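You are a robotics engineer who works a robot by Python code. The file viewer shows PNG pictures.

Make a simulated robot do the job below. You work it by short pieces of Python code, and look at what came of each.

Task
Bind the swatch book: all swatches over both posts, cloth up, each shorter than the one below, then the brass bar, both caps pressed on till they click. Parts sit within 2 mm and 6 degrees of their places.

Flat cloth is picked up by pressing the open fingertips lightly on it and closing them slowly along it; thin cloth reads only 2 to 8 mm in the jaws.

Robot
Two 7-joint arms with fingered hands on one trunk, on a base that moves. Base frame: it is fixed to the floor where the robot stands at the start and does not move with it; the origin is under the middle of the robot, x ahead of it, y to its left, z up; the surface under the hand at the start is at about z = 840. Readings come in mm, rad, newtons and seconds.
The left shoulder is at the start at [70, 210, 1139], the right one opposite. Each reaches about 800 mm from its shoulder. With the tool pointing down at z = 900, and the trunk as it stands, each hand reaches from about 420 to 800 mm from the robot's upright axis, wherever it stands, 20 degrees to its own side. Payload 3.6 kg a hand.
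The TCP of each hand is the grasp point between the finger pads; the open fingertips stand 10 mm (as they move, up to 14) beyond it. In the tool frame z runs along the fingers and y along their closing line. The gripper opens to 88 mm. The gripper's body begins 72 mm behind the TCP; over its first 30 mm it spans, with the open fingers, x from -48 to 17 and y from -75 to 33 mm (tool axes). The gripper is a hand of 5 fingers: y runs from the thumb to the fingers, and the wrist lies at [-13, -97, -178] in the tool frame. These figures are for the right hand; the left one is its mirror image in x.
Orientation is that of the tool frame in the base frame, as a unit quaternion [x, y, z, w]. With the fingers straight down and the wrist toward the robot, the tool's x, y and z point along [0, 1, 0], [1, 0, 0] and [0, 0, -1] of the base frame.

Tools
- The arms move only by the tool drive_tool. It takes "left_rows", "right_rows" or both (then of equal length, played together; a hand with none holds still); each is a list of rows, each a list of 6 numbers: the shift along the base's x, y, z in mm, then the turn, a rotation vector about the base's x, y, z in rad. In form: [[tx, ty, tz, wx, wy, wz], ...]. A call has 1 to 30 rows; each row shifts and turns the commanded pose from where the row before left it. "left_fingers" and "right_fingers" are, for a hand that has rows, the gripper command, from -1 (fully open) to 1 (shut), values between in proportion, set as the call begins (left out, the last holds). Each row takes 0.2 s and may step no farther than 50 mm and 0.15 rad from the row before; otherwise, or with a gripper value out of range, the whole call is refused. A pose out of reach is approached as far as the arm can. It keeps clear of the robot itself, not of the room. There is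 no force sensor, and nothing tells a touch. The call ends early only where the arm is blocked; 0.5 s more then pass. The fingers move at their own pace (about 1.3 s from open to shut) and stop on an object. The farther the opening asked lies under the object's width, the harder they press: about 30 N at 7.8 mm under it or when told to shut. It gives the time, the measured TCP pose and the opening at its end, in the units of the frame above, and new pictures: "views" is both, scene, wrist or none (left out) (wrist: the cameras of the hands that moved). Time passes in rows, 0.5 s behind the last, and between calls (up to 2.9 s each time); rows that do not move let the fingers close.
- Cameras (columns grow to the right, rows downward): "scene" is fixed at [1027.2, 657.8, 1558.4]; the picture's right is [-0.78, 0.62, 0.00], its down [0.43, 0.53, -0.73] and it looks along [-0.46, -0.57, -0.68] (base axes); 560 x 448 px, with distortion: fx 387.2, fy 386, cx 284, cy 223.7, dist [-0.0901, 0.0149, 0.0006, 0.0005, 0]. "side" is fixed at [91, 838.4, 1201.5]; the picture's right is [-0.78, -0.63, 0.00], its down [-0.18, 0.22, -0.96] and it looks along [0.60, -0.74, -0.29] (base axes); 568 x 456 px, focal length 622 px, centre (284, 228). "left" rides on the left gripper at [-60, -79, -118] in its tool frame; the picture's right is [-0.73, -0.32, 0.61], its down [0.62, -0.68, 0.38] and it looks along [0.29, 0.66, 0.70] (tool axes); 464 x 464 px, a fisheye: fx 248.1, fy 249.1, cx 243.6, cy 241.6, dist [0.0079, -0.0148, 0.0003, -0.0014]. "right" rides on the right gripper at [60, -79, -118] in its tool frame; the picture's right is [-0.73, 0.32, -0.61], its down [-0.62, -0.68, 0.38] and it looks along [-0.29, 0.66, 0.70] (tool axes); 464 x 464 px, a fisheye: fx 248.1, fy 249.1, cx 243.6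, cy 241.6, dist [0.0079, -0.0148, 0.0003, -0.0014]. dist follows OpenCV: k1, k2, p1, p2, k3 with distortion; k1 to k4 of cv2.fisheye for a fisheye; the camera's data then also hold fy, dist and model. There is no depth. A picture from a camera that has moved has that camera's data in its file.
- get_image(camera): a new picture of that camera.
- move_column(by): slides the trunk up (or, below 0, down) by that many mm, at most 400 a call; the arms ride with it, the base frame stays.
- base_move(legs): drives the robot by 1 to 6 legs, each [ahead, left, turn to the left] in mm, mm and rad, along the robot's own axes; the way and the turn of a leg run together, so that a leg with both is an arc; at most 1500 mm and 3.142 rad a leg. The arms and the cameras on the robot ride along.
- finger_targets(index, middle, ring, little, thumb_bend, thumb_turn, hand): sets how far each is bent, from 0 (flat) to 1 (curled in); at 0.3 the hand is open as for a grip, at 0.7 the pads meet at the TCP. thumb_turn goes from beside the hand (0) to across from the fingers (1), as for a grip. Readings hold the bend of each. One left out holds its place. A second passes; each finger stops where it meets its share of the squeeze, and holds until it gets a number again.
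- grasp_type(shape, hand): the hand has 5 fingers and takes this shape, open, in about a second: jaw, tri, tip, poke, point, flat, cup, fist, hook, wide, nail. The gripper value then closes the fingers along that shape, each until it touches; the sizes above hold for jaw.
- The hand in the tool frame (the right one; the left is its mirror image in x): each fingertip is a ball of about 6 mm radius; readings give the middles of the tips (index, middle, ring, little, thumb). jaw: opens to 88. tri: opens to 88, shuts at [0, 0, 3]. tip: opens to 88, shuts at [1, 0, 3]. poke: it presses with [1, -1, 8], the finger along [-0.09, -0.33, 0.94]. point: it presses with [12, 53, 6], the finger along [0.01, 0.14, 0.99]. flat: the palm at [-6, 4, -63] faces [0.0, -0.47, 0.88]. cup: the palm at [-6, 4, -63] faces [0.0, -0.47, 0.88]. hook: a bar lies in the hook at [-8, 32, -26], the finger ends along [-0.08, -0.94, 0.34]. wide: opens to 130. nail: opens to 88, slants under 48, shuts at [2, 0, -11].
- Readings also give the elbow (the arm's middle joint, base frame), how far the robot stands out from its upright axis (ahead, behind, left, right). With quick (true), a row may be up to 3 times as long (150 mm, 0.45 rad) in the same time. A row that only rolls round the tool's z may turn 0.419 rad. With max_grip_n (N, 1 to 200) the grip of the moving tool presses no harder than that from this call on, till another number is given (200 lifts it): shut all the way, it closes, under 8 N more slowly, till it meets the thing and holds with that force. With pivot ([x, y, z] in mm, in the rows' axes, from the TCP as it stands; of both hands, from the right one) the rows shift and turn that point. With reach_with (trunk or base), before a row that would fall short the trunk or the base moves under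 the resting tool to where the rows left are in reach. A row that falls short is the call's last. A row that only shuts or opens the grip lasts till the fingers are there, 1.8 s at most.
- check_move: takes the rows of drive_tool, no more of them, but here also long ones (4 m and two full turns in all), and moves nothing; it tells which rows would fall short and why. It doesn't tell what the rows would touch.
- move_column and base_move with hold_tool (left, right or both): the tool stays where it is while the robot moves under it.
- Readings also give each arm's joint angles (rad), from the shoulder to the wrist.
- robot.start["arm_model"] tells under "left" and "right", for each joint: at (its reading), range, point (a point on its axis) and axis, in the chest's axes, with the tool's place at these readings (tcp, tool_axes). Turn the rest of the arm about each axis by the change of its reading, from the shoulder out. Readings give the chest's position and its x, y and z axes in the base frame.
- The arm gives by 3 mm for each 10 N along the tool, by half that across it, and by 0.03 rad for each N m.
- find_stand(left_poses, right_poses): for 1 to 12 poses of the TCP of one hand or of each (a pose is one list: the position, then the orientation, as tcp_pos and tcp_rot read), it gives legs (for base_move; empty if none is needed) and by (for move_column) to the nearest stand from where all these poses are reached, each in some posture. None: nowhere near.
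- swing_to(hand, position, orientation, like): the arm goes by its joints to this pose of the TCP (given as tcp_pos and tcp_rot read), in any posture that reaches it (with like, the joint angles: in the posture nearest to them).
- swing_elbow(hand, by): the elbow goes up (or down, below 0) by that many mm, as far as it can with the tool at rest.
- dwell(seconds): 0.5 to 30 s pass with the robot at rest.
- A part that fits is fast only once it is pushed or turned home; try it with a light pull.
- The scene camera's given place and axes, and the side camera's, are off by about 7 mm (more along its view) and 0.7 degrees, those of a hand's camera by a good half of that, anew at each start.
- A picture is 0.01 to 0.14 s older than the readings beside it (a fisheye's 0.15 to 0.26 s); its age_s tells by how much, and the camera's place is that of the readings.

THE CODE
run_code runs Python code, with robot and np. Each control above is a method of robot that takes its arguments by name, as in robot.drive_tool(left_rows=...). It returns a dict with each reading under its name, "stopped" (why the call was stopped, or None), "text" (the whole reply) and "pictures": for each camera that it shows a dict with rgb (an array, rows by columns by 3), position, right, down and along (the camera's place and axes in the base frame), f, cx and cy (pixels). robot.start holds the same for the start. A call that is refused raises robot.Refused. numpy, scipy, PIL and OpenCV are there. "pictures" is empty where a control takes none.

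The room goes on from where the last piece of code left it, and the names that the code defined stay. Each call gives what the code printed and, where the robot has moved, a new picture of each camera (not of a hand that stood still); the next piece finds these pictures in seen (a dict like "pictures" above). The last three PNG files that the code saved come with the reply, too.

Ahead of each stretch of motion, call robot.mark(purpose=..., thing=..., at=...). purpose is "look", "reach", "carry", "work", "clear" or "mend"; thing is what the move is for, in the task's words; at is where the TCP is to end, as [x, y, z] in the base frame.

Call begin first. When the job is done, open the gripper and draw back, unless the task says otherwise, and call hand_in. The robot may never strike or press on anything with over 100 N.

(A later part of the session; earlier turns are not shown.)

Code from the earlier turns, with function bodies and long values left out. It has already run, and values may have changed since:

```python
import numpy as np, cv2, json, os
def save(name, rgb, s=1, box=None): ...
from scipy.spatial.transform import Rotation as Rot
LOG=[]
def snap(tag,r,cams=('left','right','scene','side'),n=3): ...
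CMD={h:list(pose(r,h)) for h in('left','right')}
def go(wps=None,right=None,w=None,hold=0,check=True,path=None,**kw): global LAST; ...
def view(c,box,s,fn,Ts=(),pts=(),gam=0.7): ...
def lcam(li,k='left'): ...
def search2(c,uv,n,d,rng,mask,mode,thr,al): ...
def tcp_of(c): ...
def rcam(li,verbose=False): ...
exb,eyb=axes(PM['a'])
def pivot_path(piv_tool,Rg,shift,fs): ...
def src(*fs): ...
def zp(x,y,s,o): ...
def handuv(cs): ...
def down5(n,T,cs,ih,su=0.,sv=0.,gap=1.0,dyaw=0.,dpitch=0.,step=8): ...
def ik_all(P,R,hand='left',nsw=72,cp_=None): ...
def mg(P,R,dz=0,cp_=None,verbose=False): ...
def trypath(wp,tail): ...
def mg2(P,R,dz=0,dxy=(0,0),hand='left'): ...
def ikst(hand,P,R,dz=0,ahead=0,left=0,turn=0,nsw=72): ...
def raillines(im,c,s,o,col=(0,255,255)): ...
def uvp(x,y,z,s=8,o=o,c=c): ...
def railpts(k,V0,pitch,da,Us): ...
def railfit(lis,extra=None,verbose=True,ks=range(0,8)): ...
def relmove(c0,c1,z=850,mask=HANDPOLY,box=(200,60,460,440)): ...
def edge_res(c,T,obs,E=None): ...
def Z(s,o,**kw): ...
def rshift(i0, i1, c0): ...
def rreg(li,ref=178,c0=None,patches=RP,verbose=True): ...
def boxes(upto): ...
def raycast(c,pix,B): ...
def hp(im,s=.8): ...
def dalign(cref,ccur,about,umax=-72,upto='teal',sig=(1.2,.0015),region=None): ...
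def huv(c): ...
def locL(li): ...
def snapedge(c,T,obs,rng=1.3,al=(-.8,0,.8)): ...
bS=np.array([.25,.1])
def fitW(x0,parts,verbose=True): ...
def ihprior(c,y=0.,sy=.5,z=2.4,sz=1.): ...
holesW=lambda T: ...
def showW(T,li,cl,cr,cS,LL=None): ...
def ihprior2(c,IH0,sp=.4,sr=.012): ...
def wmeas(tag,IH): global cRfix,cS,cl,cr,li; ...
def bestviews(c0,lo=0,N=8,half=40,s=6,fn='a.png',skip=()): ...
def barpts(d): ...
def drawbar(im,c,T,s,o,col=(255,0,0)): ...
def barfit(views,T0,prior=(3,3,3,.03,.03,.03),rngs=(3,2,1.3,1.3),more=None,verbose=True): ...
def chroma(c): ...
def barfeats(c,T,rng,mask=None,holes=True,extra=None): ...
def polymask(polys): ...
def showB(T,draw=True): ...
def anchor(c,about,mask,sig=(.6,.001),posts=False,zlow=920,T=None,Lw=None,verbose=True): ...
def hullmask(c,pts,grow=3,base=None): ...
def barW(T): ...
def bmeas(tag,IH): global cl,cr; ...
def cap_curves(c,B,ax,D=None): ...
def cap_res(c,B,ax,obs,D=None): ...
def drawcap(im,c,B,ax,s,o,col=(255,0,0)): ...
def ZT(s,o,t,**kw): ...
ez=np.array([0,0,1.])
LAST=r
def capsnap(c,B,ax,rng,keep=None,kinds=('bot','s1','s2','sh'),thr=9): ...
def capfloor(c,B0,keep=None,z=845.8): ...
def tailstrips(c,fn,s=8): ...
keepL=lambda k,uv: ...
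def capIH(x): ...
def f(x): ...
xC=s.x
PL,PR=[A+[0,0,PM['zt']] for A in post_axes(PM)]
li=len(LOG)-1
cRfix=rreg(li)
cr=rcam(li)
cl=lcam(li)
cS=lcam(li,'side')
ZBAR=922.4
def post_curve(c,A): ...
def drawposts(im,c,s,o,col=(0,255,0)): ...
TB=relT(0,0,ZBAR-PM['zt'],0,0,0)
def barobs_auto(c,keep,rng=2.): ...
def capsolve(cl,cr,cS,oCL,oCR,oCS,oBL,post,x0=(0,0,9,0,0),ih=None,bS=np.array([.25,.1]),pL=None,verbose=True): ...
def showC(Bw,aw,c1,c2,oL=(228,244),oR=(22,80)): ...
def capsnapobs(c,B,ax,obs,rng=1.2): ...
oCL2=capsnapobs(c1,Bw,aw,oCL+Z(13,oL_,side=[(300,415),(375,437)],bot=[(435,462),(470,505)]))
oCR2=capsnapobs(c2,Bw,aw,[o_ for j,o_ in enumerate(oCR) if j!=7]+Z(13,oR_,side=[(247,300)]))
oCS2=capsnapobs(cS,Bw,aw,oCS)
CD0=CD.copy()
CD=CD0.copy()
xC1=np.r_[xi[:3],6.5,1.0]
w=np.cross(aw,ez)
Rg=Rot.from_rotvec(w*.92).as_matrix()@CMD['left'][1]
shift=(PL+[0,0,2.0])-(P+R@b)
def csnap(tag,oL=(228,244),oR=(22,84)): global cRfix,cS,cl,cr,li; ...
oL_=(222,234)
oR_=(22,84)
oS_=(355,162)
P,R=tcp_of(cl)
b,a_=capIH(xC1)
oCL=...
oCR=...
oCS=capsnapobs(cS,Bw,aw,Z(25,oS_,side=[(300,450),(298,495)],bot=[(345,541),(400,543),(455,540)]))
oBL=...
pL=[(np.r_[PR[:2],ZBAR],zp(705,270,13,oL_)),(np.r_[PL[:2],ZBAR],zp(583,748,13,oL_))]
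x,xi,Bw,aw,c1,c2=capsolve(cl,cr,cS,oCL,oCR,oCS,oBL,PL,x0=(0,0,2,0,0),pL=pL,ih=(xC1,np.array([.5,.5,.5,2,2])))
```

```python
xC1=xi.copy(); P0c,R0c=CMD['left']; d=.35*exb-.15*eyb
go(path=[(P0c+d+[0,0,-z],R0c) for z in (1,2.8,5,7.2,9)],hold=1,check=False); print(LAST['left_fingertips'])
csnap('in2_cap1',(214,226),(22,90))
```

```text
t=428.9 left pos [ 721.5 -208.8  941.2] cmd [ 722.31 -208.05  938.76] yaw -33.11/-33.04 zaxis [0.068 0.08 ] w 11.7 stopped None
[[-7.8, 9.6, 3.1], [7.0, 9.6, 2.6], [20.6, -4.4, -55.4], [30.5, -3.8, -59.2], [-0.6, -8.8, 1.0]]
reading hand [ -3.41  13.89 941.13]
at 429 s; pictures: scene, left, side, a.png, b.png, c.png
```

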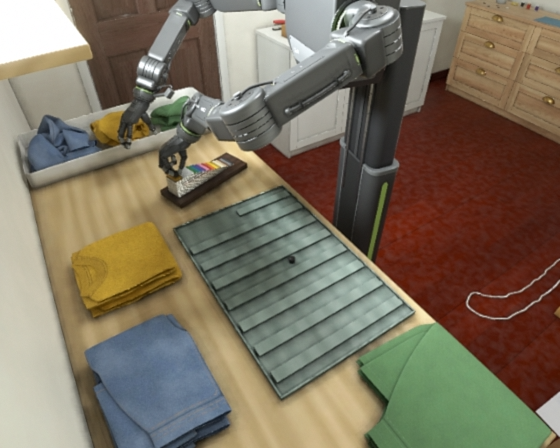

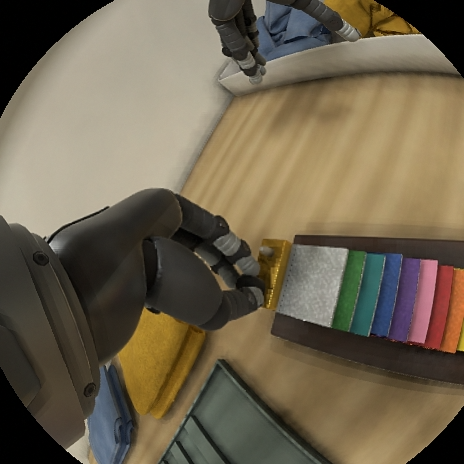

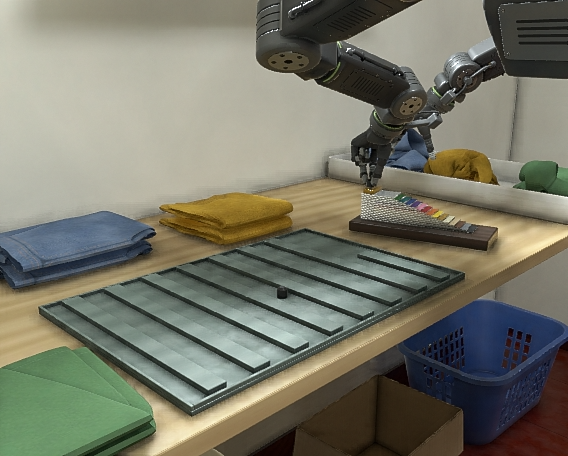

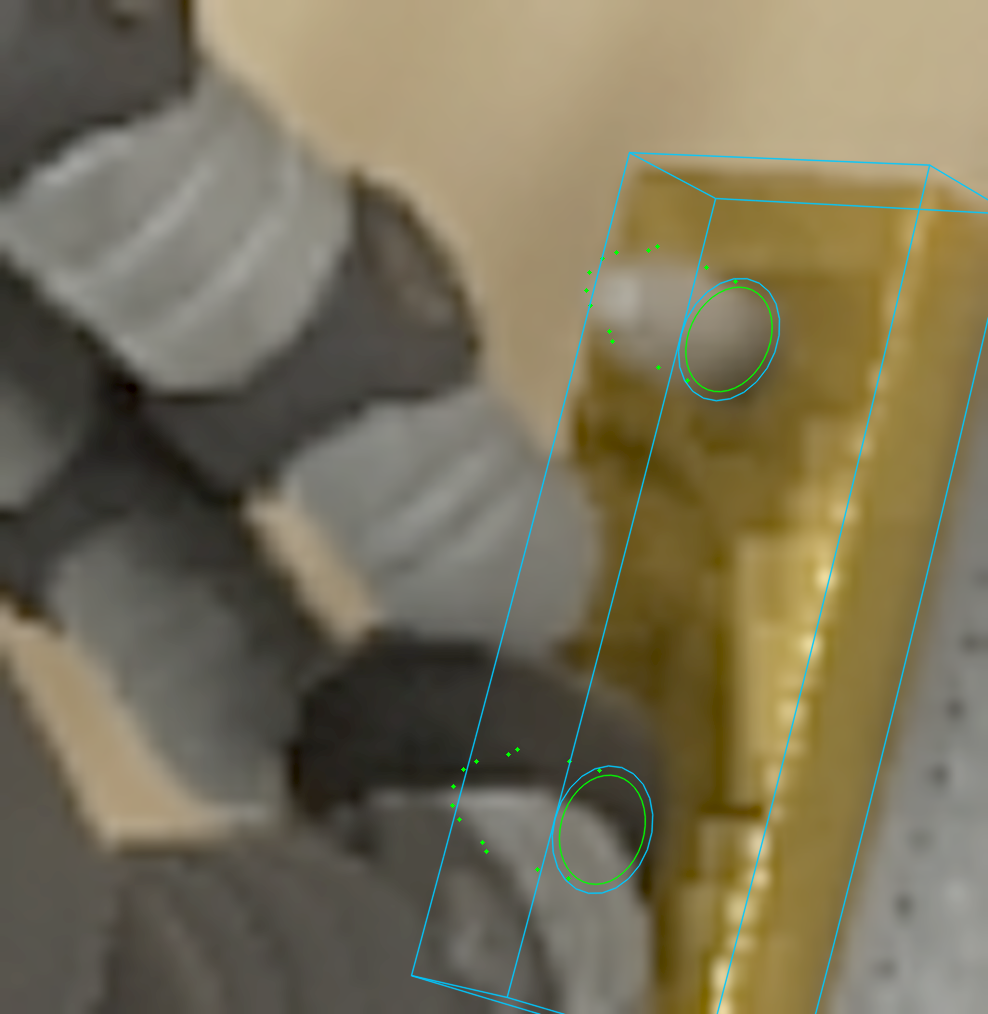

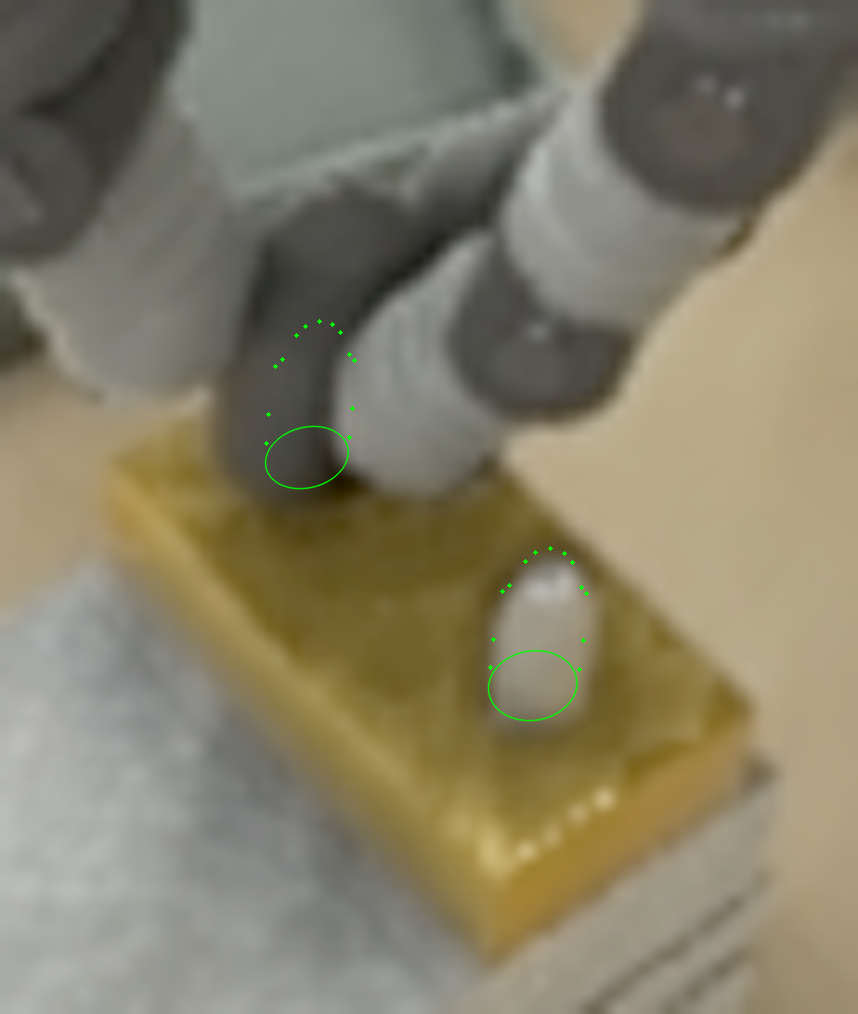

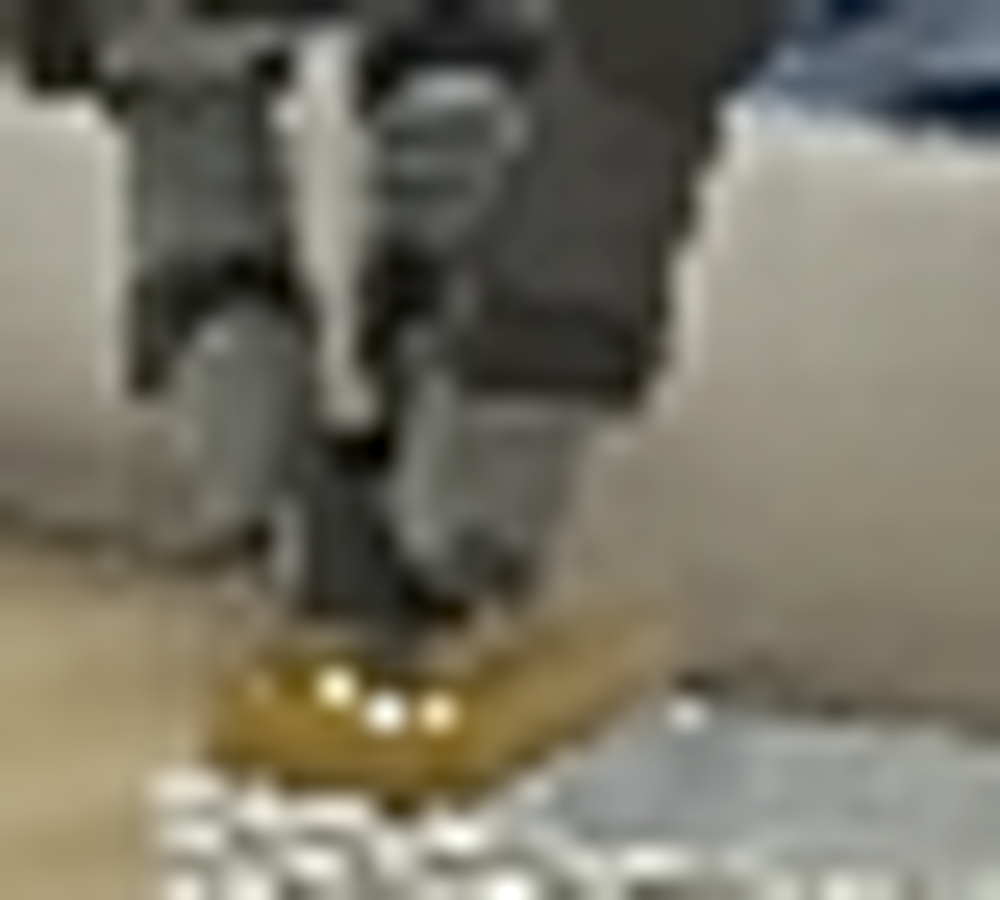

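```python
csnap('cap1 before press')
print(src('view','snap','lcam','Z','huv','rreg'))
```

```text
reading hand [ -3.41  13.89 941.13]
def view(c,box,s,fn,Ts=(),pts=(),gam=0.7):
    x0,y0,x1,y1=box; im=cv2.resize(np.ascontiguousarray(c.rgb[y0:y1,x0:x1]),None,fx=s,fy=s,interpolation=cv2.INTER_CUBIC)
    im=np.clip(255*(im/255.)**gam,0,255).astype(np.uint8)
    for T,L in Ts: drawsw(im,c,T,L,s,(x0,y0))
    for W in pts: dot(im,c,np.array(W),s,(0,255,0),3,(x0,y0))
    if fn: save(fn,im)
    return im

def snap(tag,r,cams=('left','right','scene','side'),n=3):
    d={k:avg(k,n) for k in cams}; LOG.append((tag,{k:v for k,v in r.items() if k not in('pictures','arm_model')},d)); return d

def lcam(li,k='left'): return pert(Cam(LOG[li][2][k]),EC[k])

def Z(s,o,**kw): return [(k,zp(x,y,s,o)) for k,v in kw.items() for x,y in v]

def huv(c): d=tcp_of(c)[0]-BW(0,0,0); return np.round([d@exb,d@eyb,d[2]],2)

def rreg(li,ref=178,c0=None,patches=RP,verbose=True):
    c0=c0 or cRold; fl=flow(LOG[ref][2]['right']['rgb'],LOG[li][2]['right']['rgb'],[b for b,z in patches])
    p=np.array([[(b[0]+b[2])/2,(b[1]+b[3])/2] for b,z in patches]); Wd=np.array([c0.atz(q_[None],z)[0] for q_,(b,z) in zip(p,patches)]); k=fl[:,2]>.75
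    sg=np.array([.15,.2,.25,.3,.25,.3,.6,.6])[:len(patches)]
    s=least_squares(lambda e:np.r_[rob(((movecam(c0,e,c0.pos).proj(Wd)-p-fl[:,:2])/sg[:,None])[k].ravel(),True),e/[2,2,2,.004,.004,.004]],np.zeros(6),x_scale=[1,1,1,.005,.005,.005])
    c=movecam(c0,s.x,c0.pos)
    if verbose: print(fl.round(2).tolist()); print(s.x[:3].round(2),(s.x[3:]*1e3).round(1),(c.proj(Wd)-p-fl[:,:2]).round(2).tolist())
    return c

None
at 429 s; pictures: a.png, b.png, c.png
```

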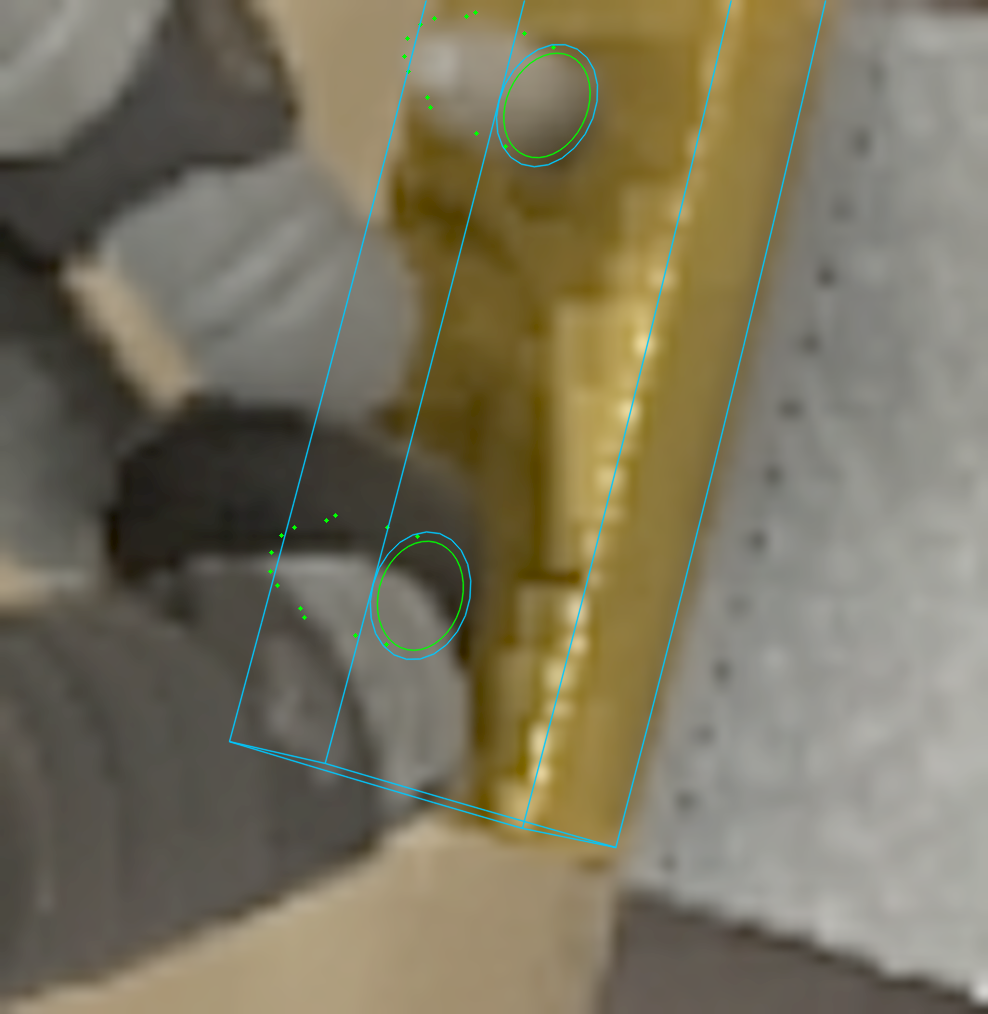

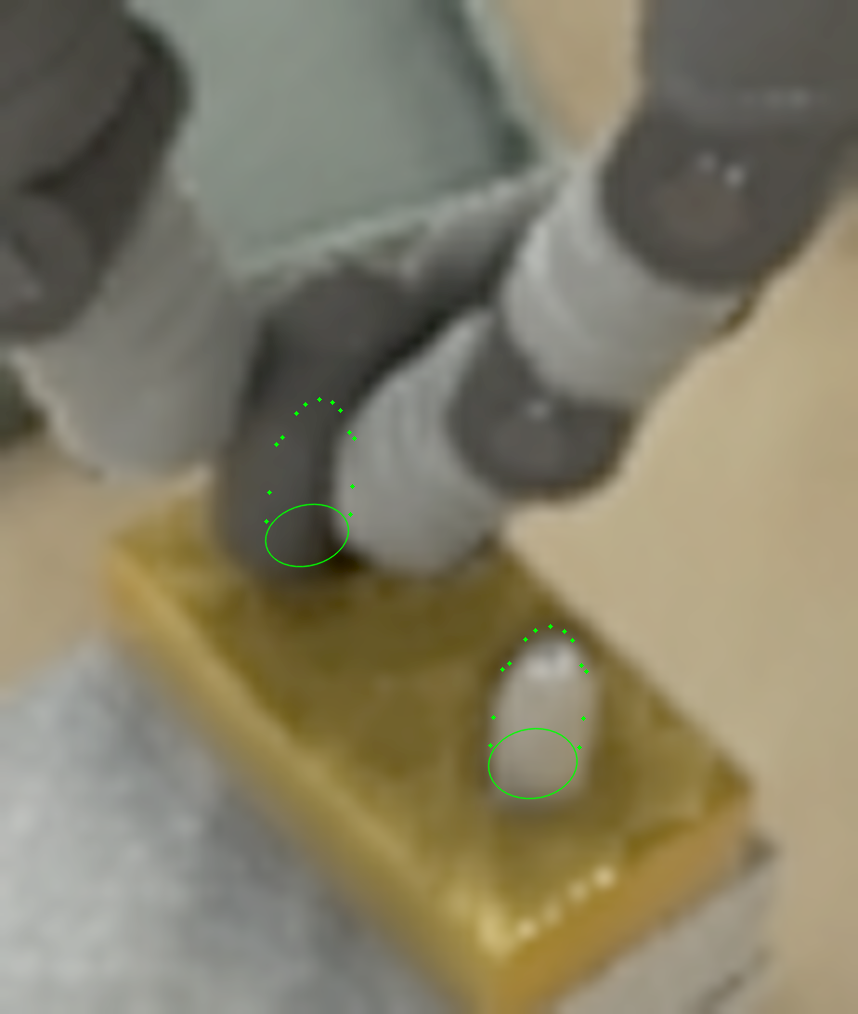

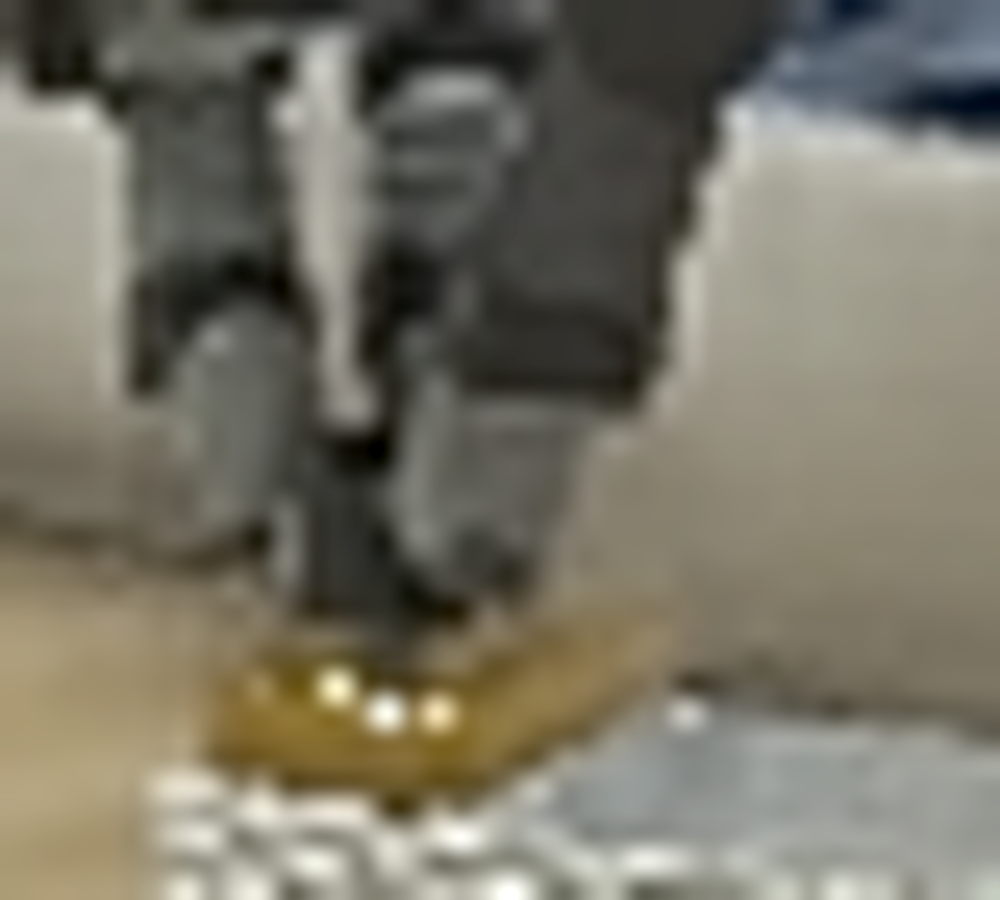

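```python
P,R=CMD['left']; Pg=P-[0,0,9.5]
robot.mark(purpose='work',thing='first cap, pressed on till it clicks',at=[float(v) for v in Pg.round(1)])
r=go(path=[(P-[0,0,d],R) for d in (1.5,3.5,5.5,7.5,9.5)],hold=2,w=4,max_grip_n=22)
print(r['left_tcp_pos'],r['left_tcp_rot'],r['left_gripper_width'],r['left_fingertips'])
csnap('cap1 pressed')
```

```text
t=431.0 left pos [ 722.4 -205.3  935.3] cmd [ 722.31 -208.05  929.26] yaw -32.98/-33.04 zaxis [0.075 0.075] w 8.7 stopped None
[722.4, -205.3, 935.3] [0.877, 0.477, 0.051, -0.015] 8.7 [[-9.0, 9.5, 3.3], [8.2, 4.6, -0.1], [20.6, -4.4, -55.4], [30.5, -3.8, -59.2], [-1.6, -9.9, 1.8]]
reading hand [ -1.34  16.83 935.4 ]
at 431 s; pictures: scene, left, side, a.png, b.png, c.png
```

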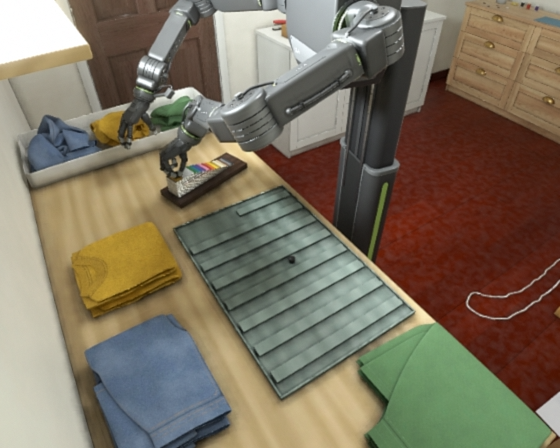

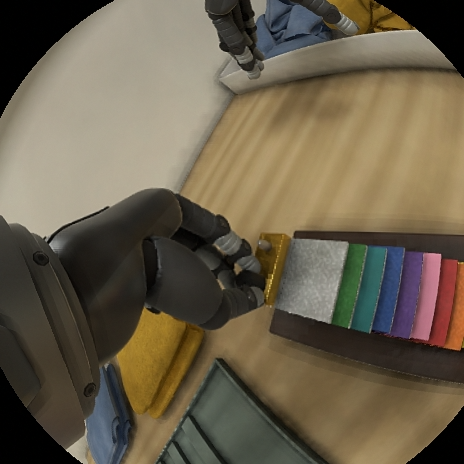

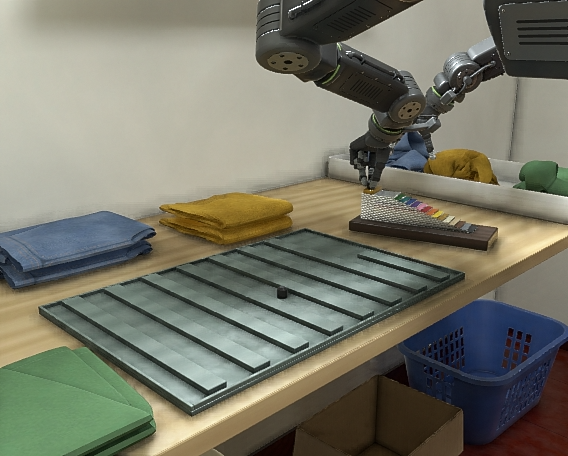

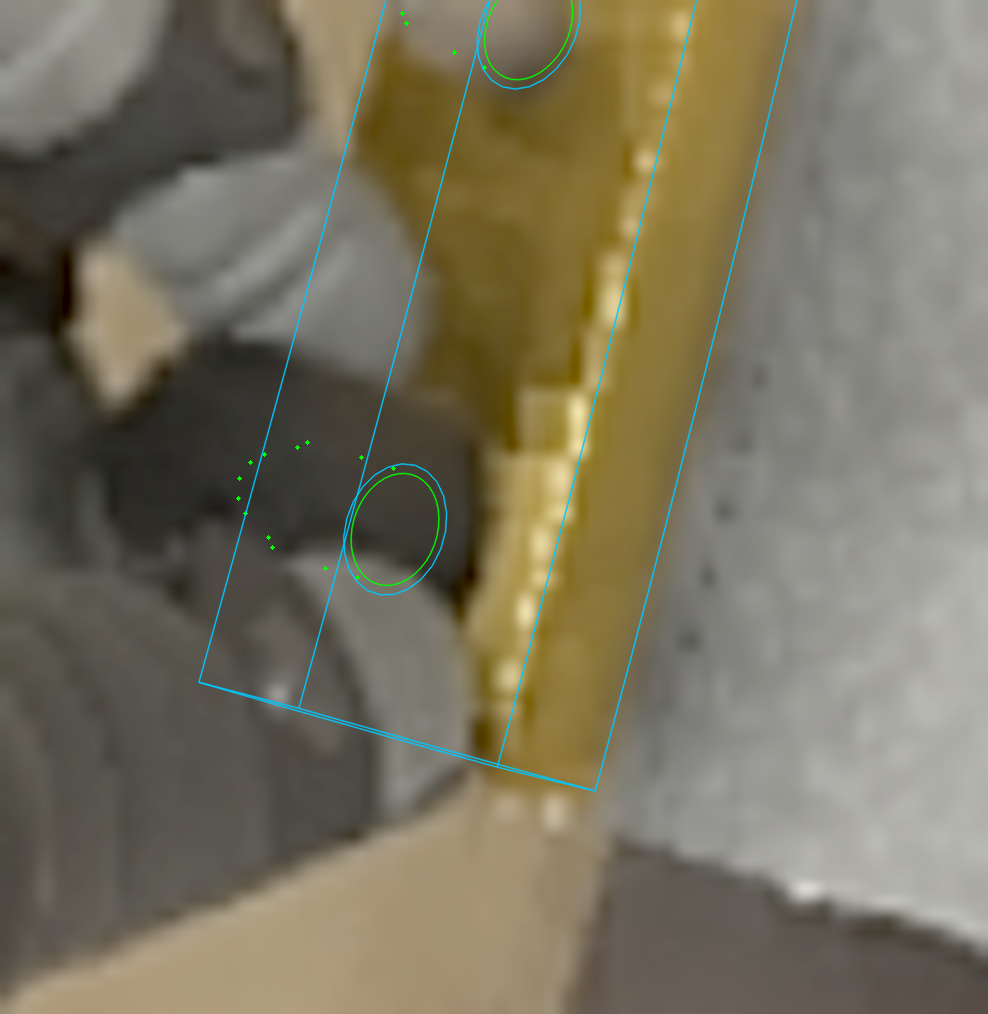

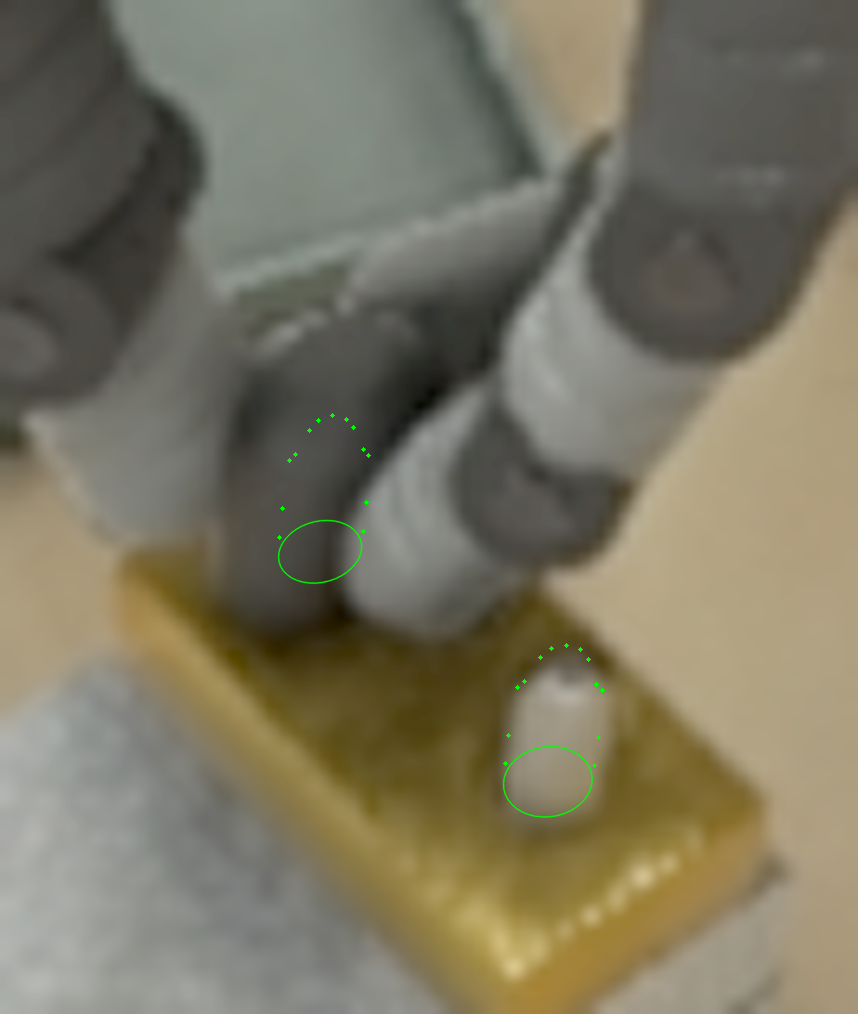

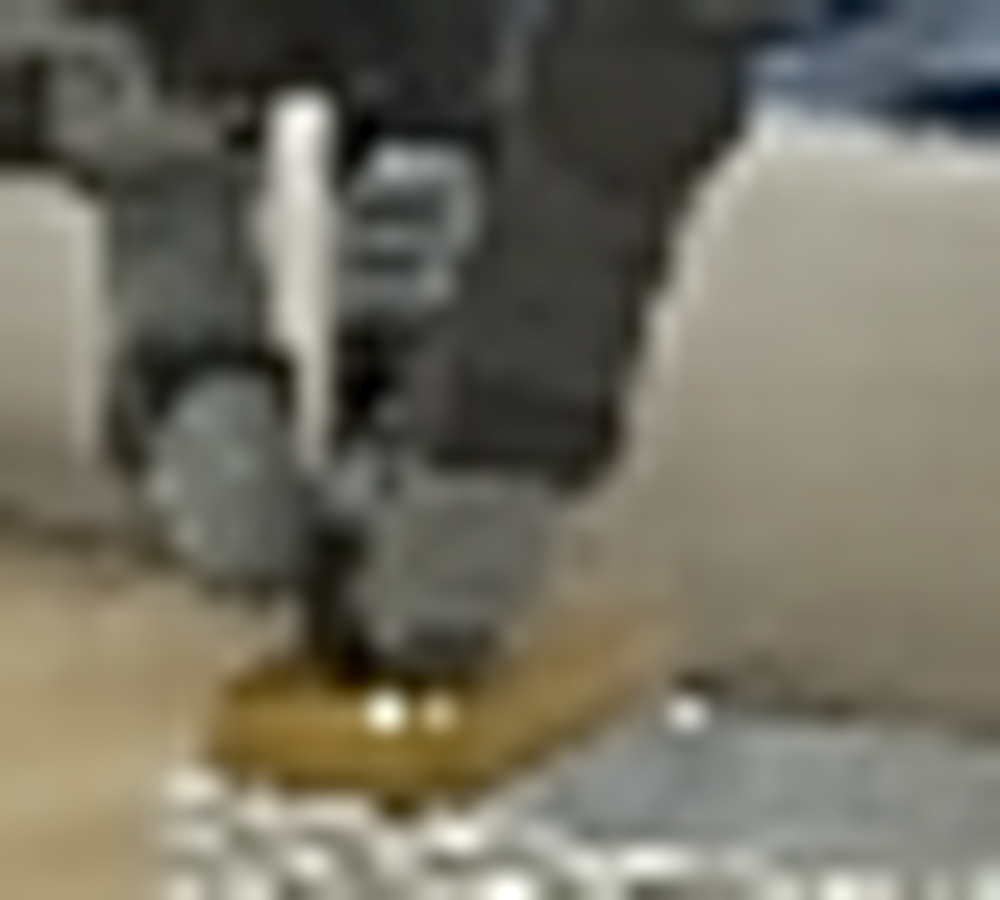

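```python
Bseat=PL-[0,0,11]
print(rreg(li).pos)
oR=(22,84); 
b=view(cr,(30,96,66,146),20,None,gam=.45); b2=b.copy(); drawcap(b2,cr,Bseat,ez,20,(30,96)); drawposts(b2,cr,20,(30,96)); save('a.png',np.concatenate([b,b2],1))
b=view(cl,(230,262,274,306),18,None,gam=.45); b2=b.copy(); drawcap(b2,cl,Bseat,ez,18,(230,262)); save('b.png',np.concatenate([b,b2],1))
s_=view(cS,(360,172,382,196),30,None,gam=.6); s2=s_.copy(); drawcap(s2,cS,Bseat,ez,30,(360-.25,172-.1)); save('c.png',np.concatenate([s_,s2],1))
```

```text
[[0.95, 1.42, 0.96], [0.87, 1.39, 0.85], [0.48, 0.81, 0.96], [0.2, 0.23, 0.76], [0.22, 0.49, 0.97], [-0.12, 0.58, 0.99], [1.67, 0.77, 0.95], [nan, nan, 0.0]]
[-0.19  1.7   0.71] [-0.7 -0.1  0.3] [[-0.08, -0.1], [0.07, 0.12], [0.0, -0.03], [0.18, 0.19], [0.01, -0.1], [0.09, 0.04], [-0.54, 0.68], [nan, nan]]
[ 650.494 -359.032 1080.46 ]
at 431 s; pictures: a.png, b.png, c.png
```

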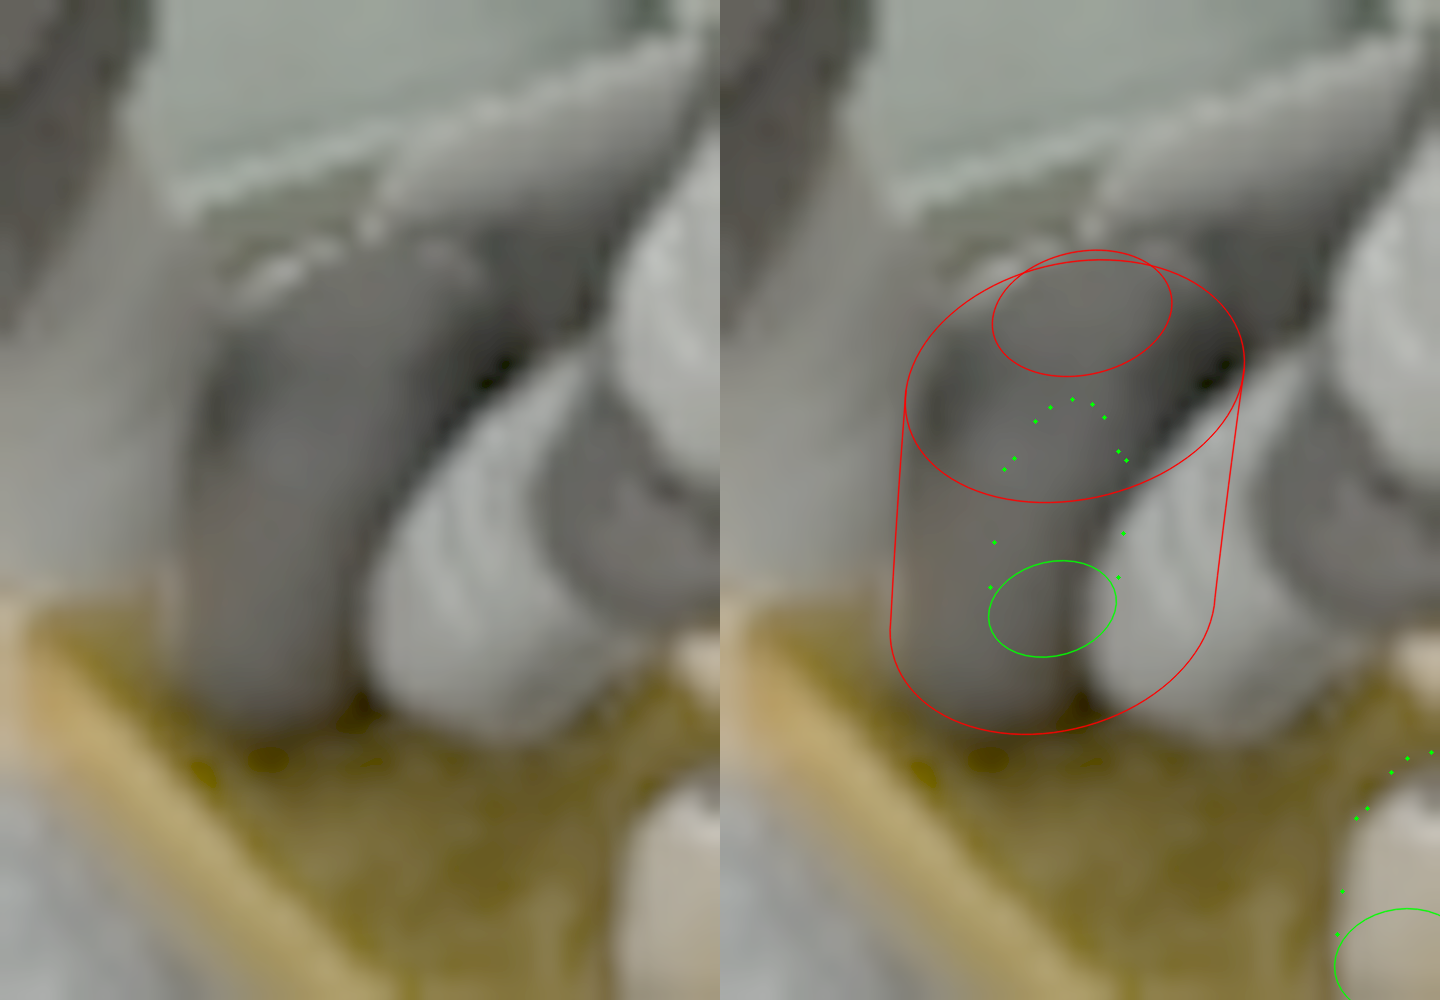

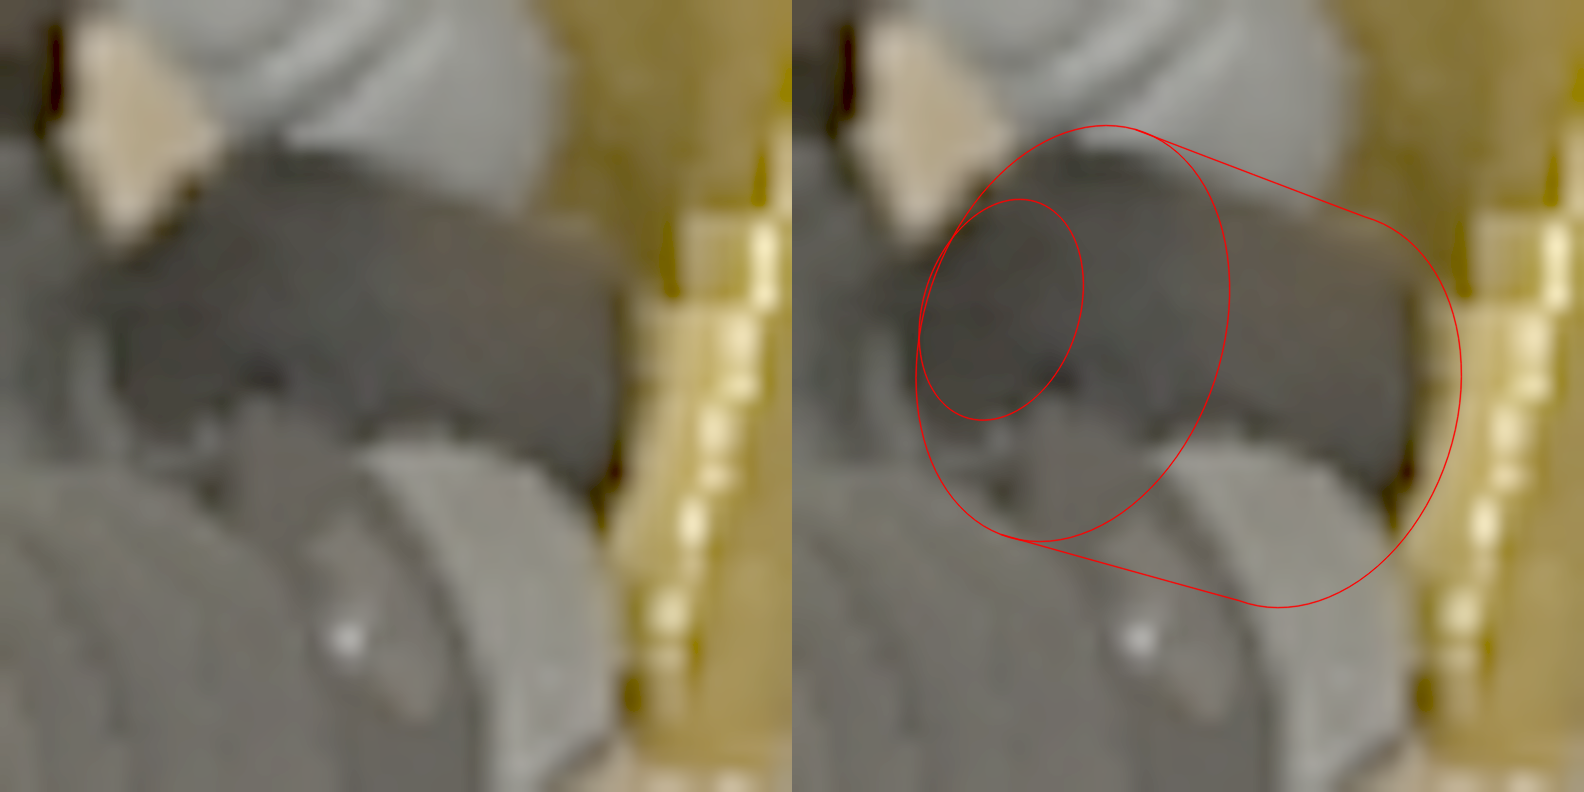

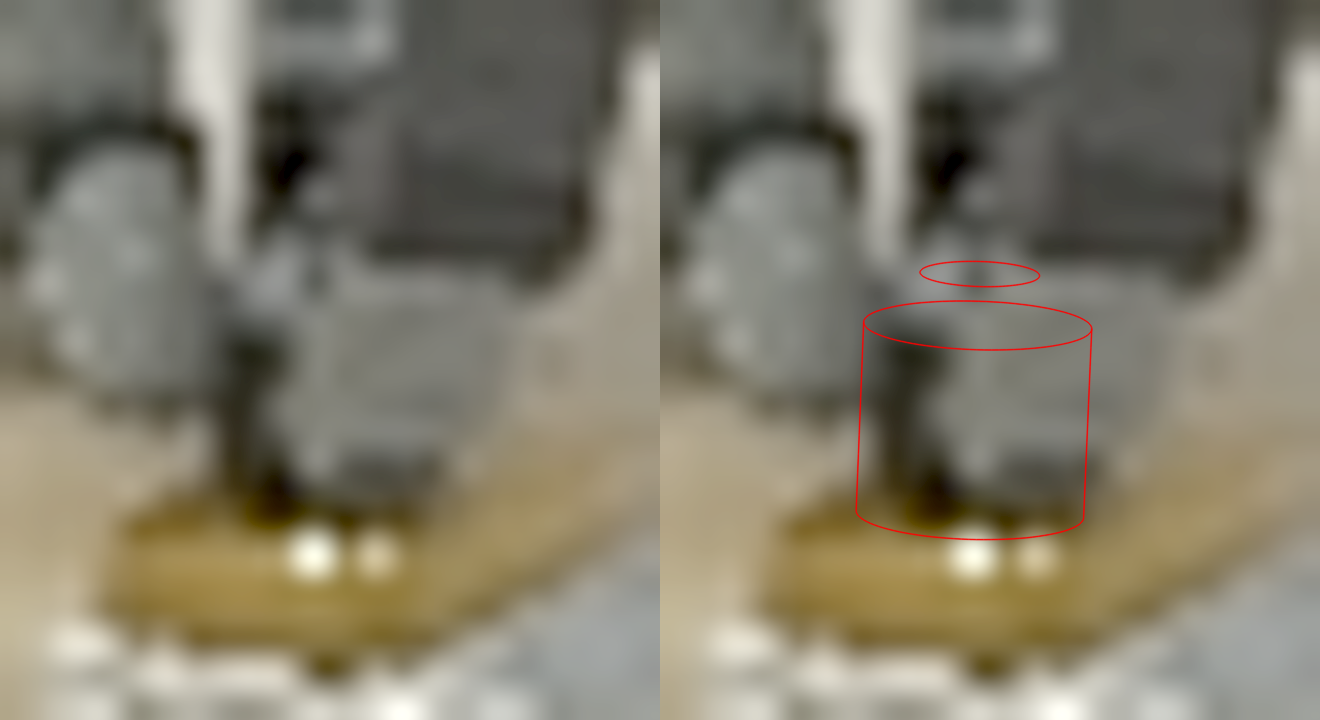

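```python
P,R=CMD['left']; Pg=P-[0,0,5]
robot.mark(purpose='work',thing='first cap, pressed on till it clicks',at=[float(v) for v in (Pg+[0,0,10]).round(1)])
r=go(path=[(P-[0,0,d],R) for d in (1.7,3.4,5)],hold=2)
print(r['left_tcp_pos'],r['left_tcp_rot'],r['left_gripper_width'],r['left_fingertips'])
csnap('cap1 pressed2')
def capviews(B,oR=(30,96),oL=(230,262),oS=(360,172)):
    b=view(cr,(*oR,oR[0]+36,oR[1]+50),20,None,gam=.45); b2=b.copy(); drawcap(b2,cr,B,ez,20,oR); drawposts(b2,cr,20,oR); save('a.png',np.concatenate([b,b2],1))
    b=view(cl,(*oL,oL[0]+44,oL[1]+44),18,None,gam=.45); b2=b.copy(); drawcap(b2,cl,B,ez,18,oL); drawbar(b2,cl,TB,18,oL,(0,200,255)); save('b.png',np.concatenate([b,b2],1))
    s_=view(cS,(*oS,oS[0]+22,oS[1]+24),30,None,gam=.6); s2=s_.copy(); drawcap(s2,cS,B,ez,30,(oS[0]-.25,oS[1]-.1)); save('c.png',np.concatenate([s_,s2],1))
capviews(Bseat)
```

```text
t=432.5 left pos [ 722.3 -206.4  933.6] cmd [ 722.31 -208.05  924.26] yaw -32.98/-33.04 zaxis [0.074 0.072] w 9.1 stopped None
[722.3, -206.4, 933.6] [0.877, 0.477, 0.05, -0.014] 9.1 [[-8.7, 8.5, 2.5], [8.3, 4.0, 0.0], [20.6, -4.4, -55.4], [30.5, -3.8, -59.2], [-0.9, -9.0, 0.8]]
reading hand [ -0.95  16.42 933.66]
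at 433 s; pictures: scene, side, a.png, b.png, c.png
```

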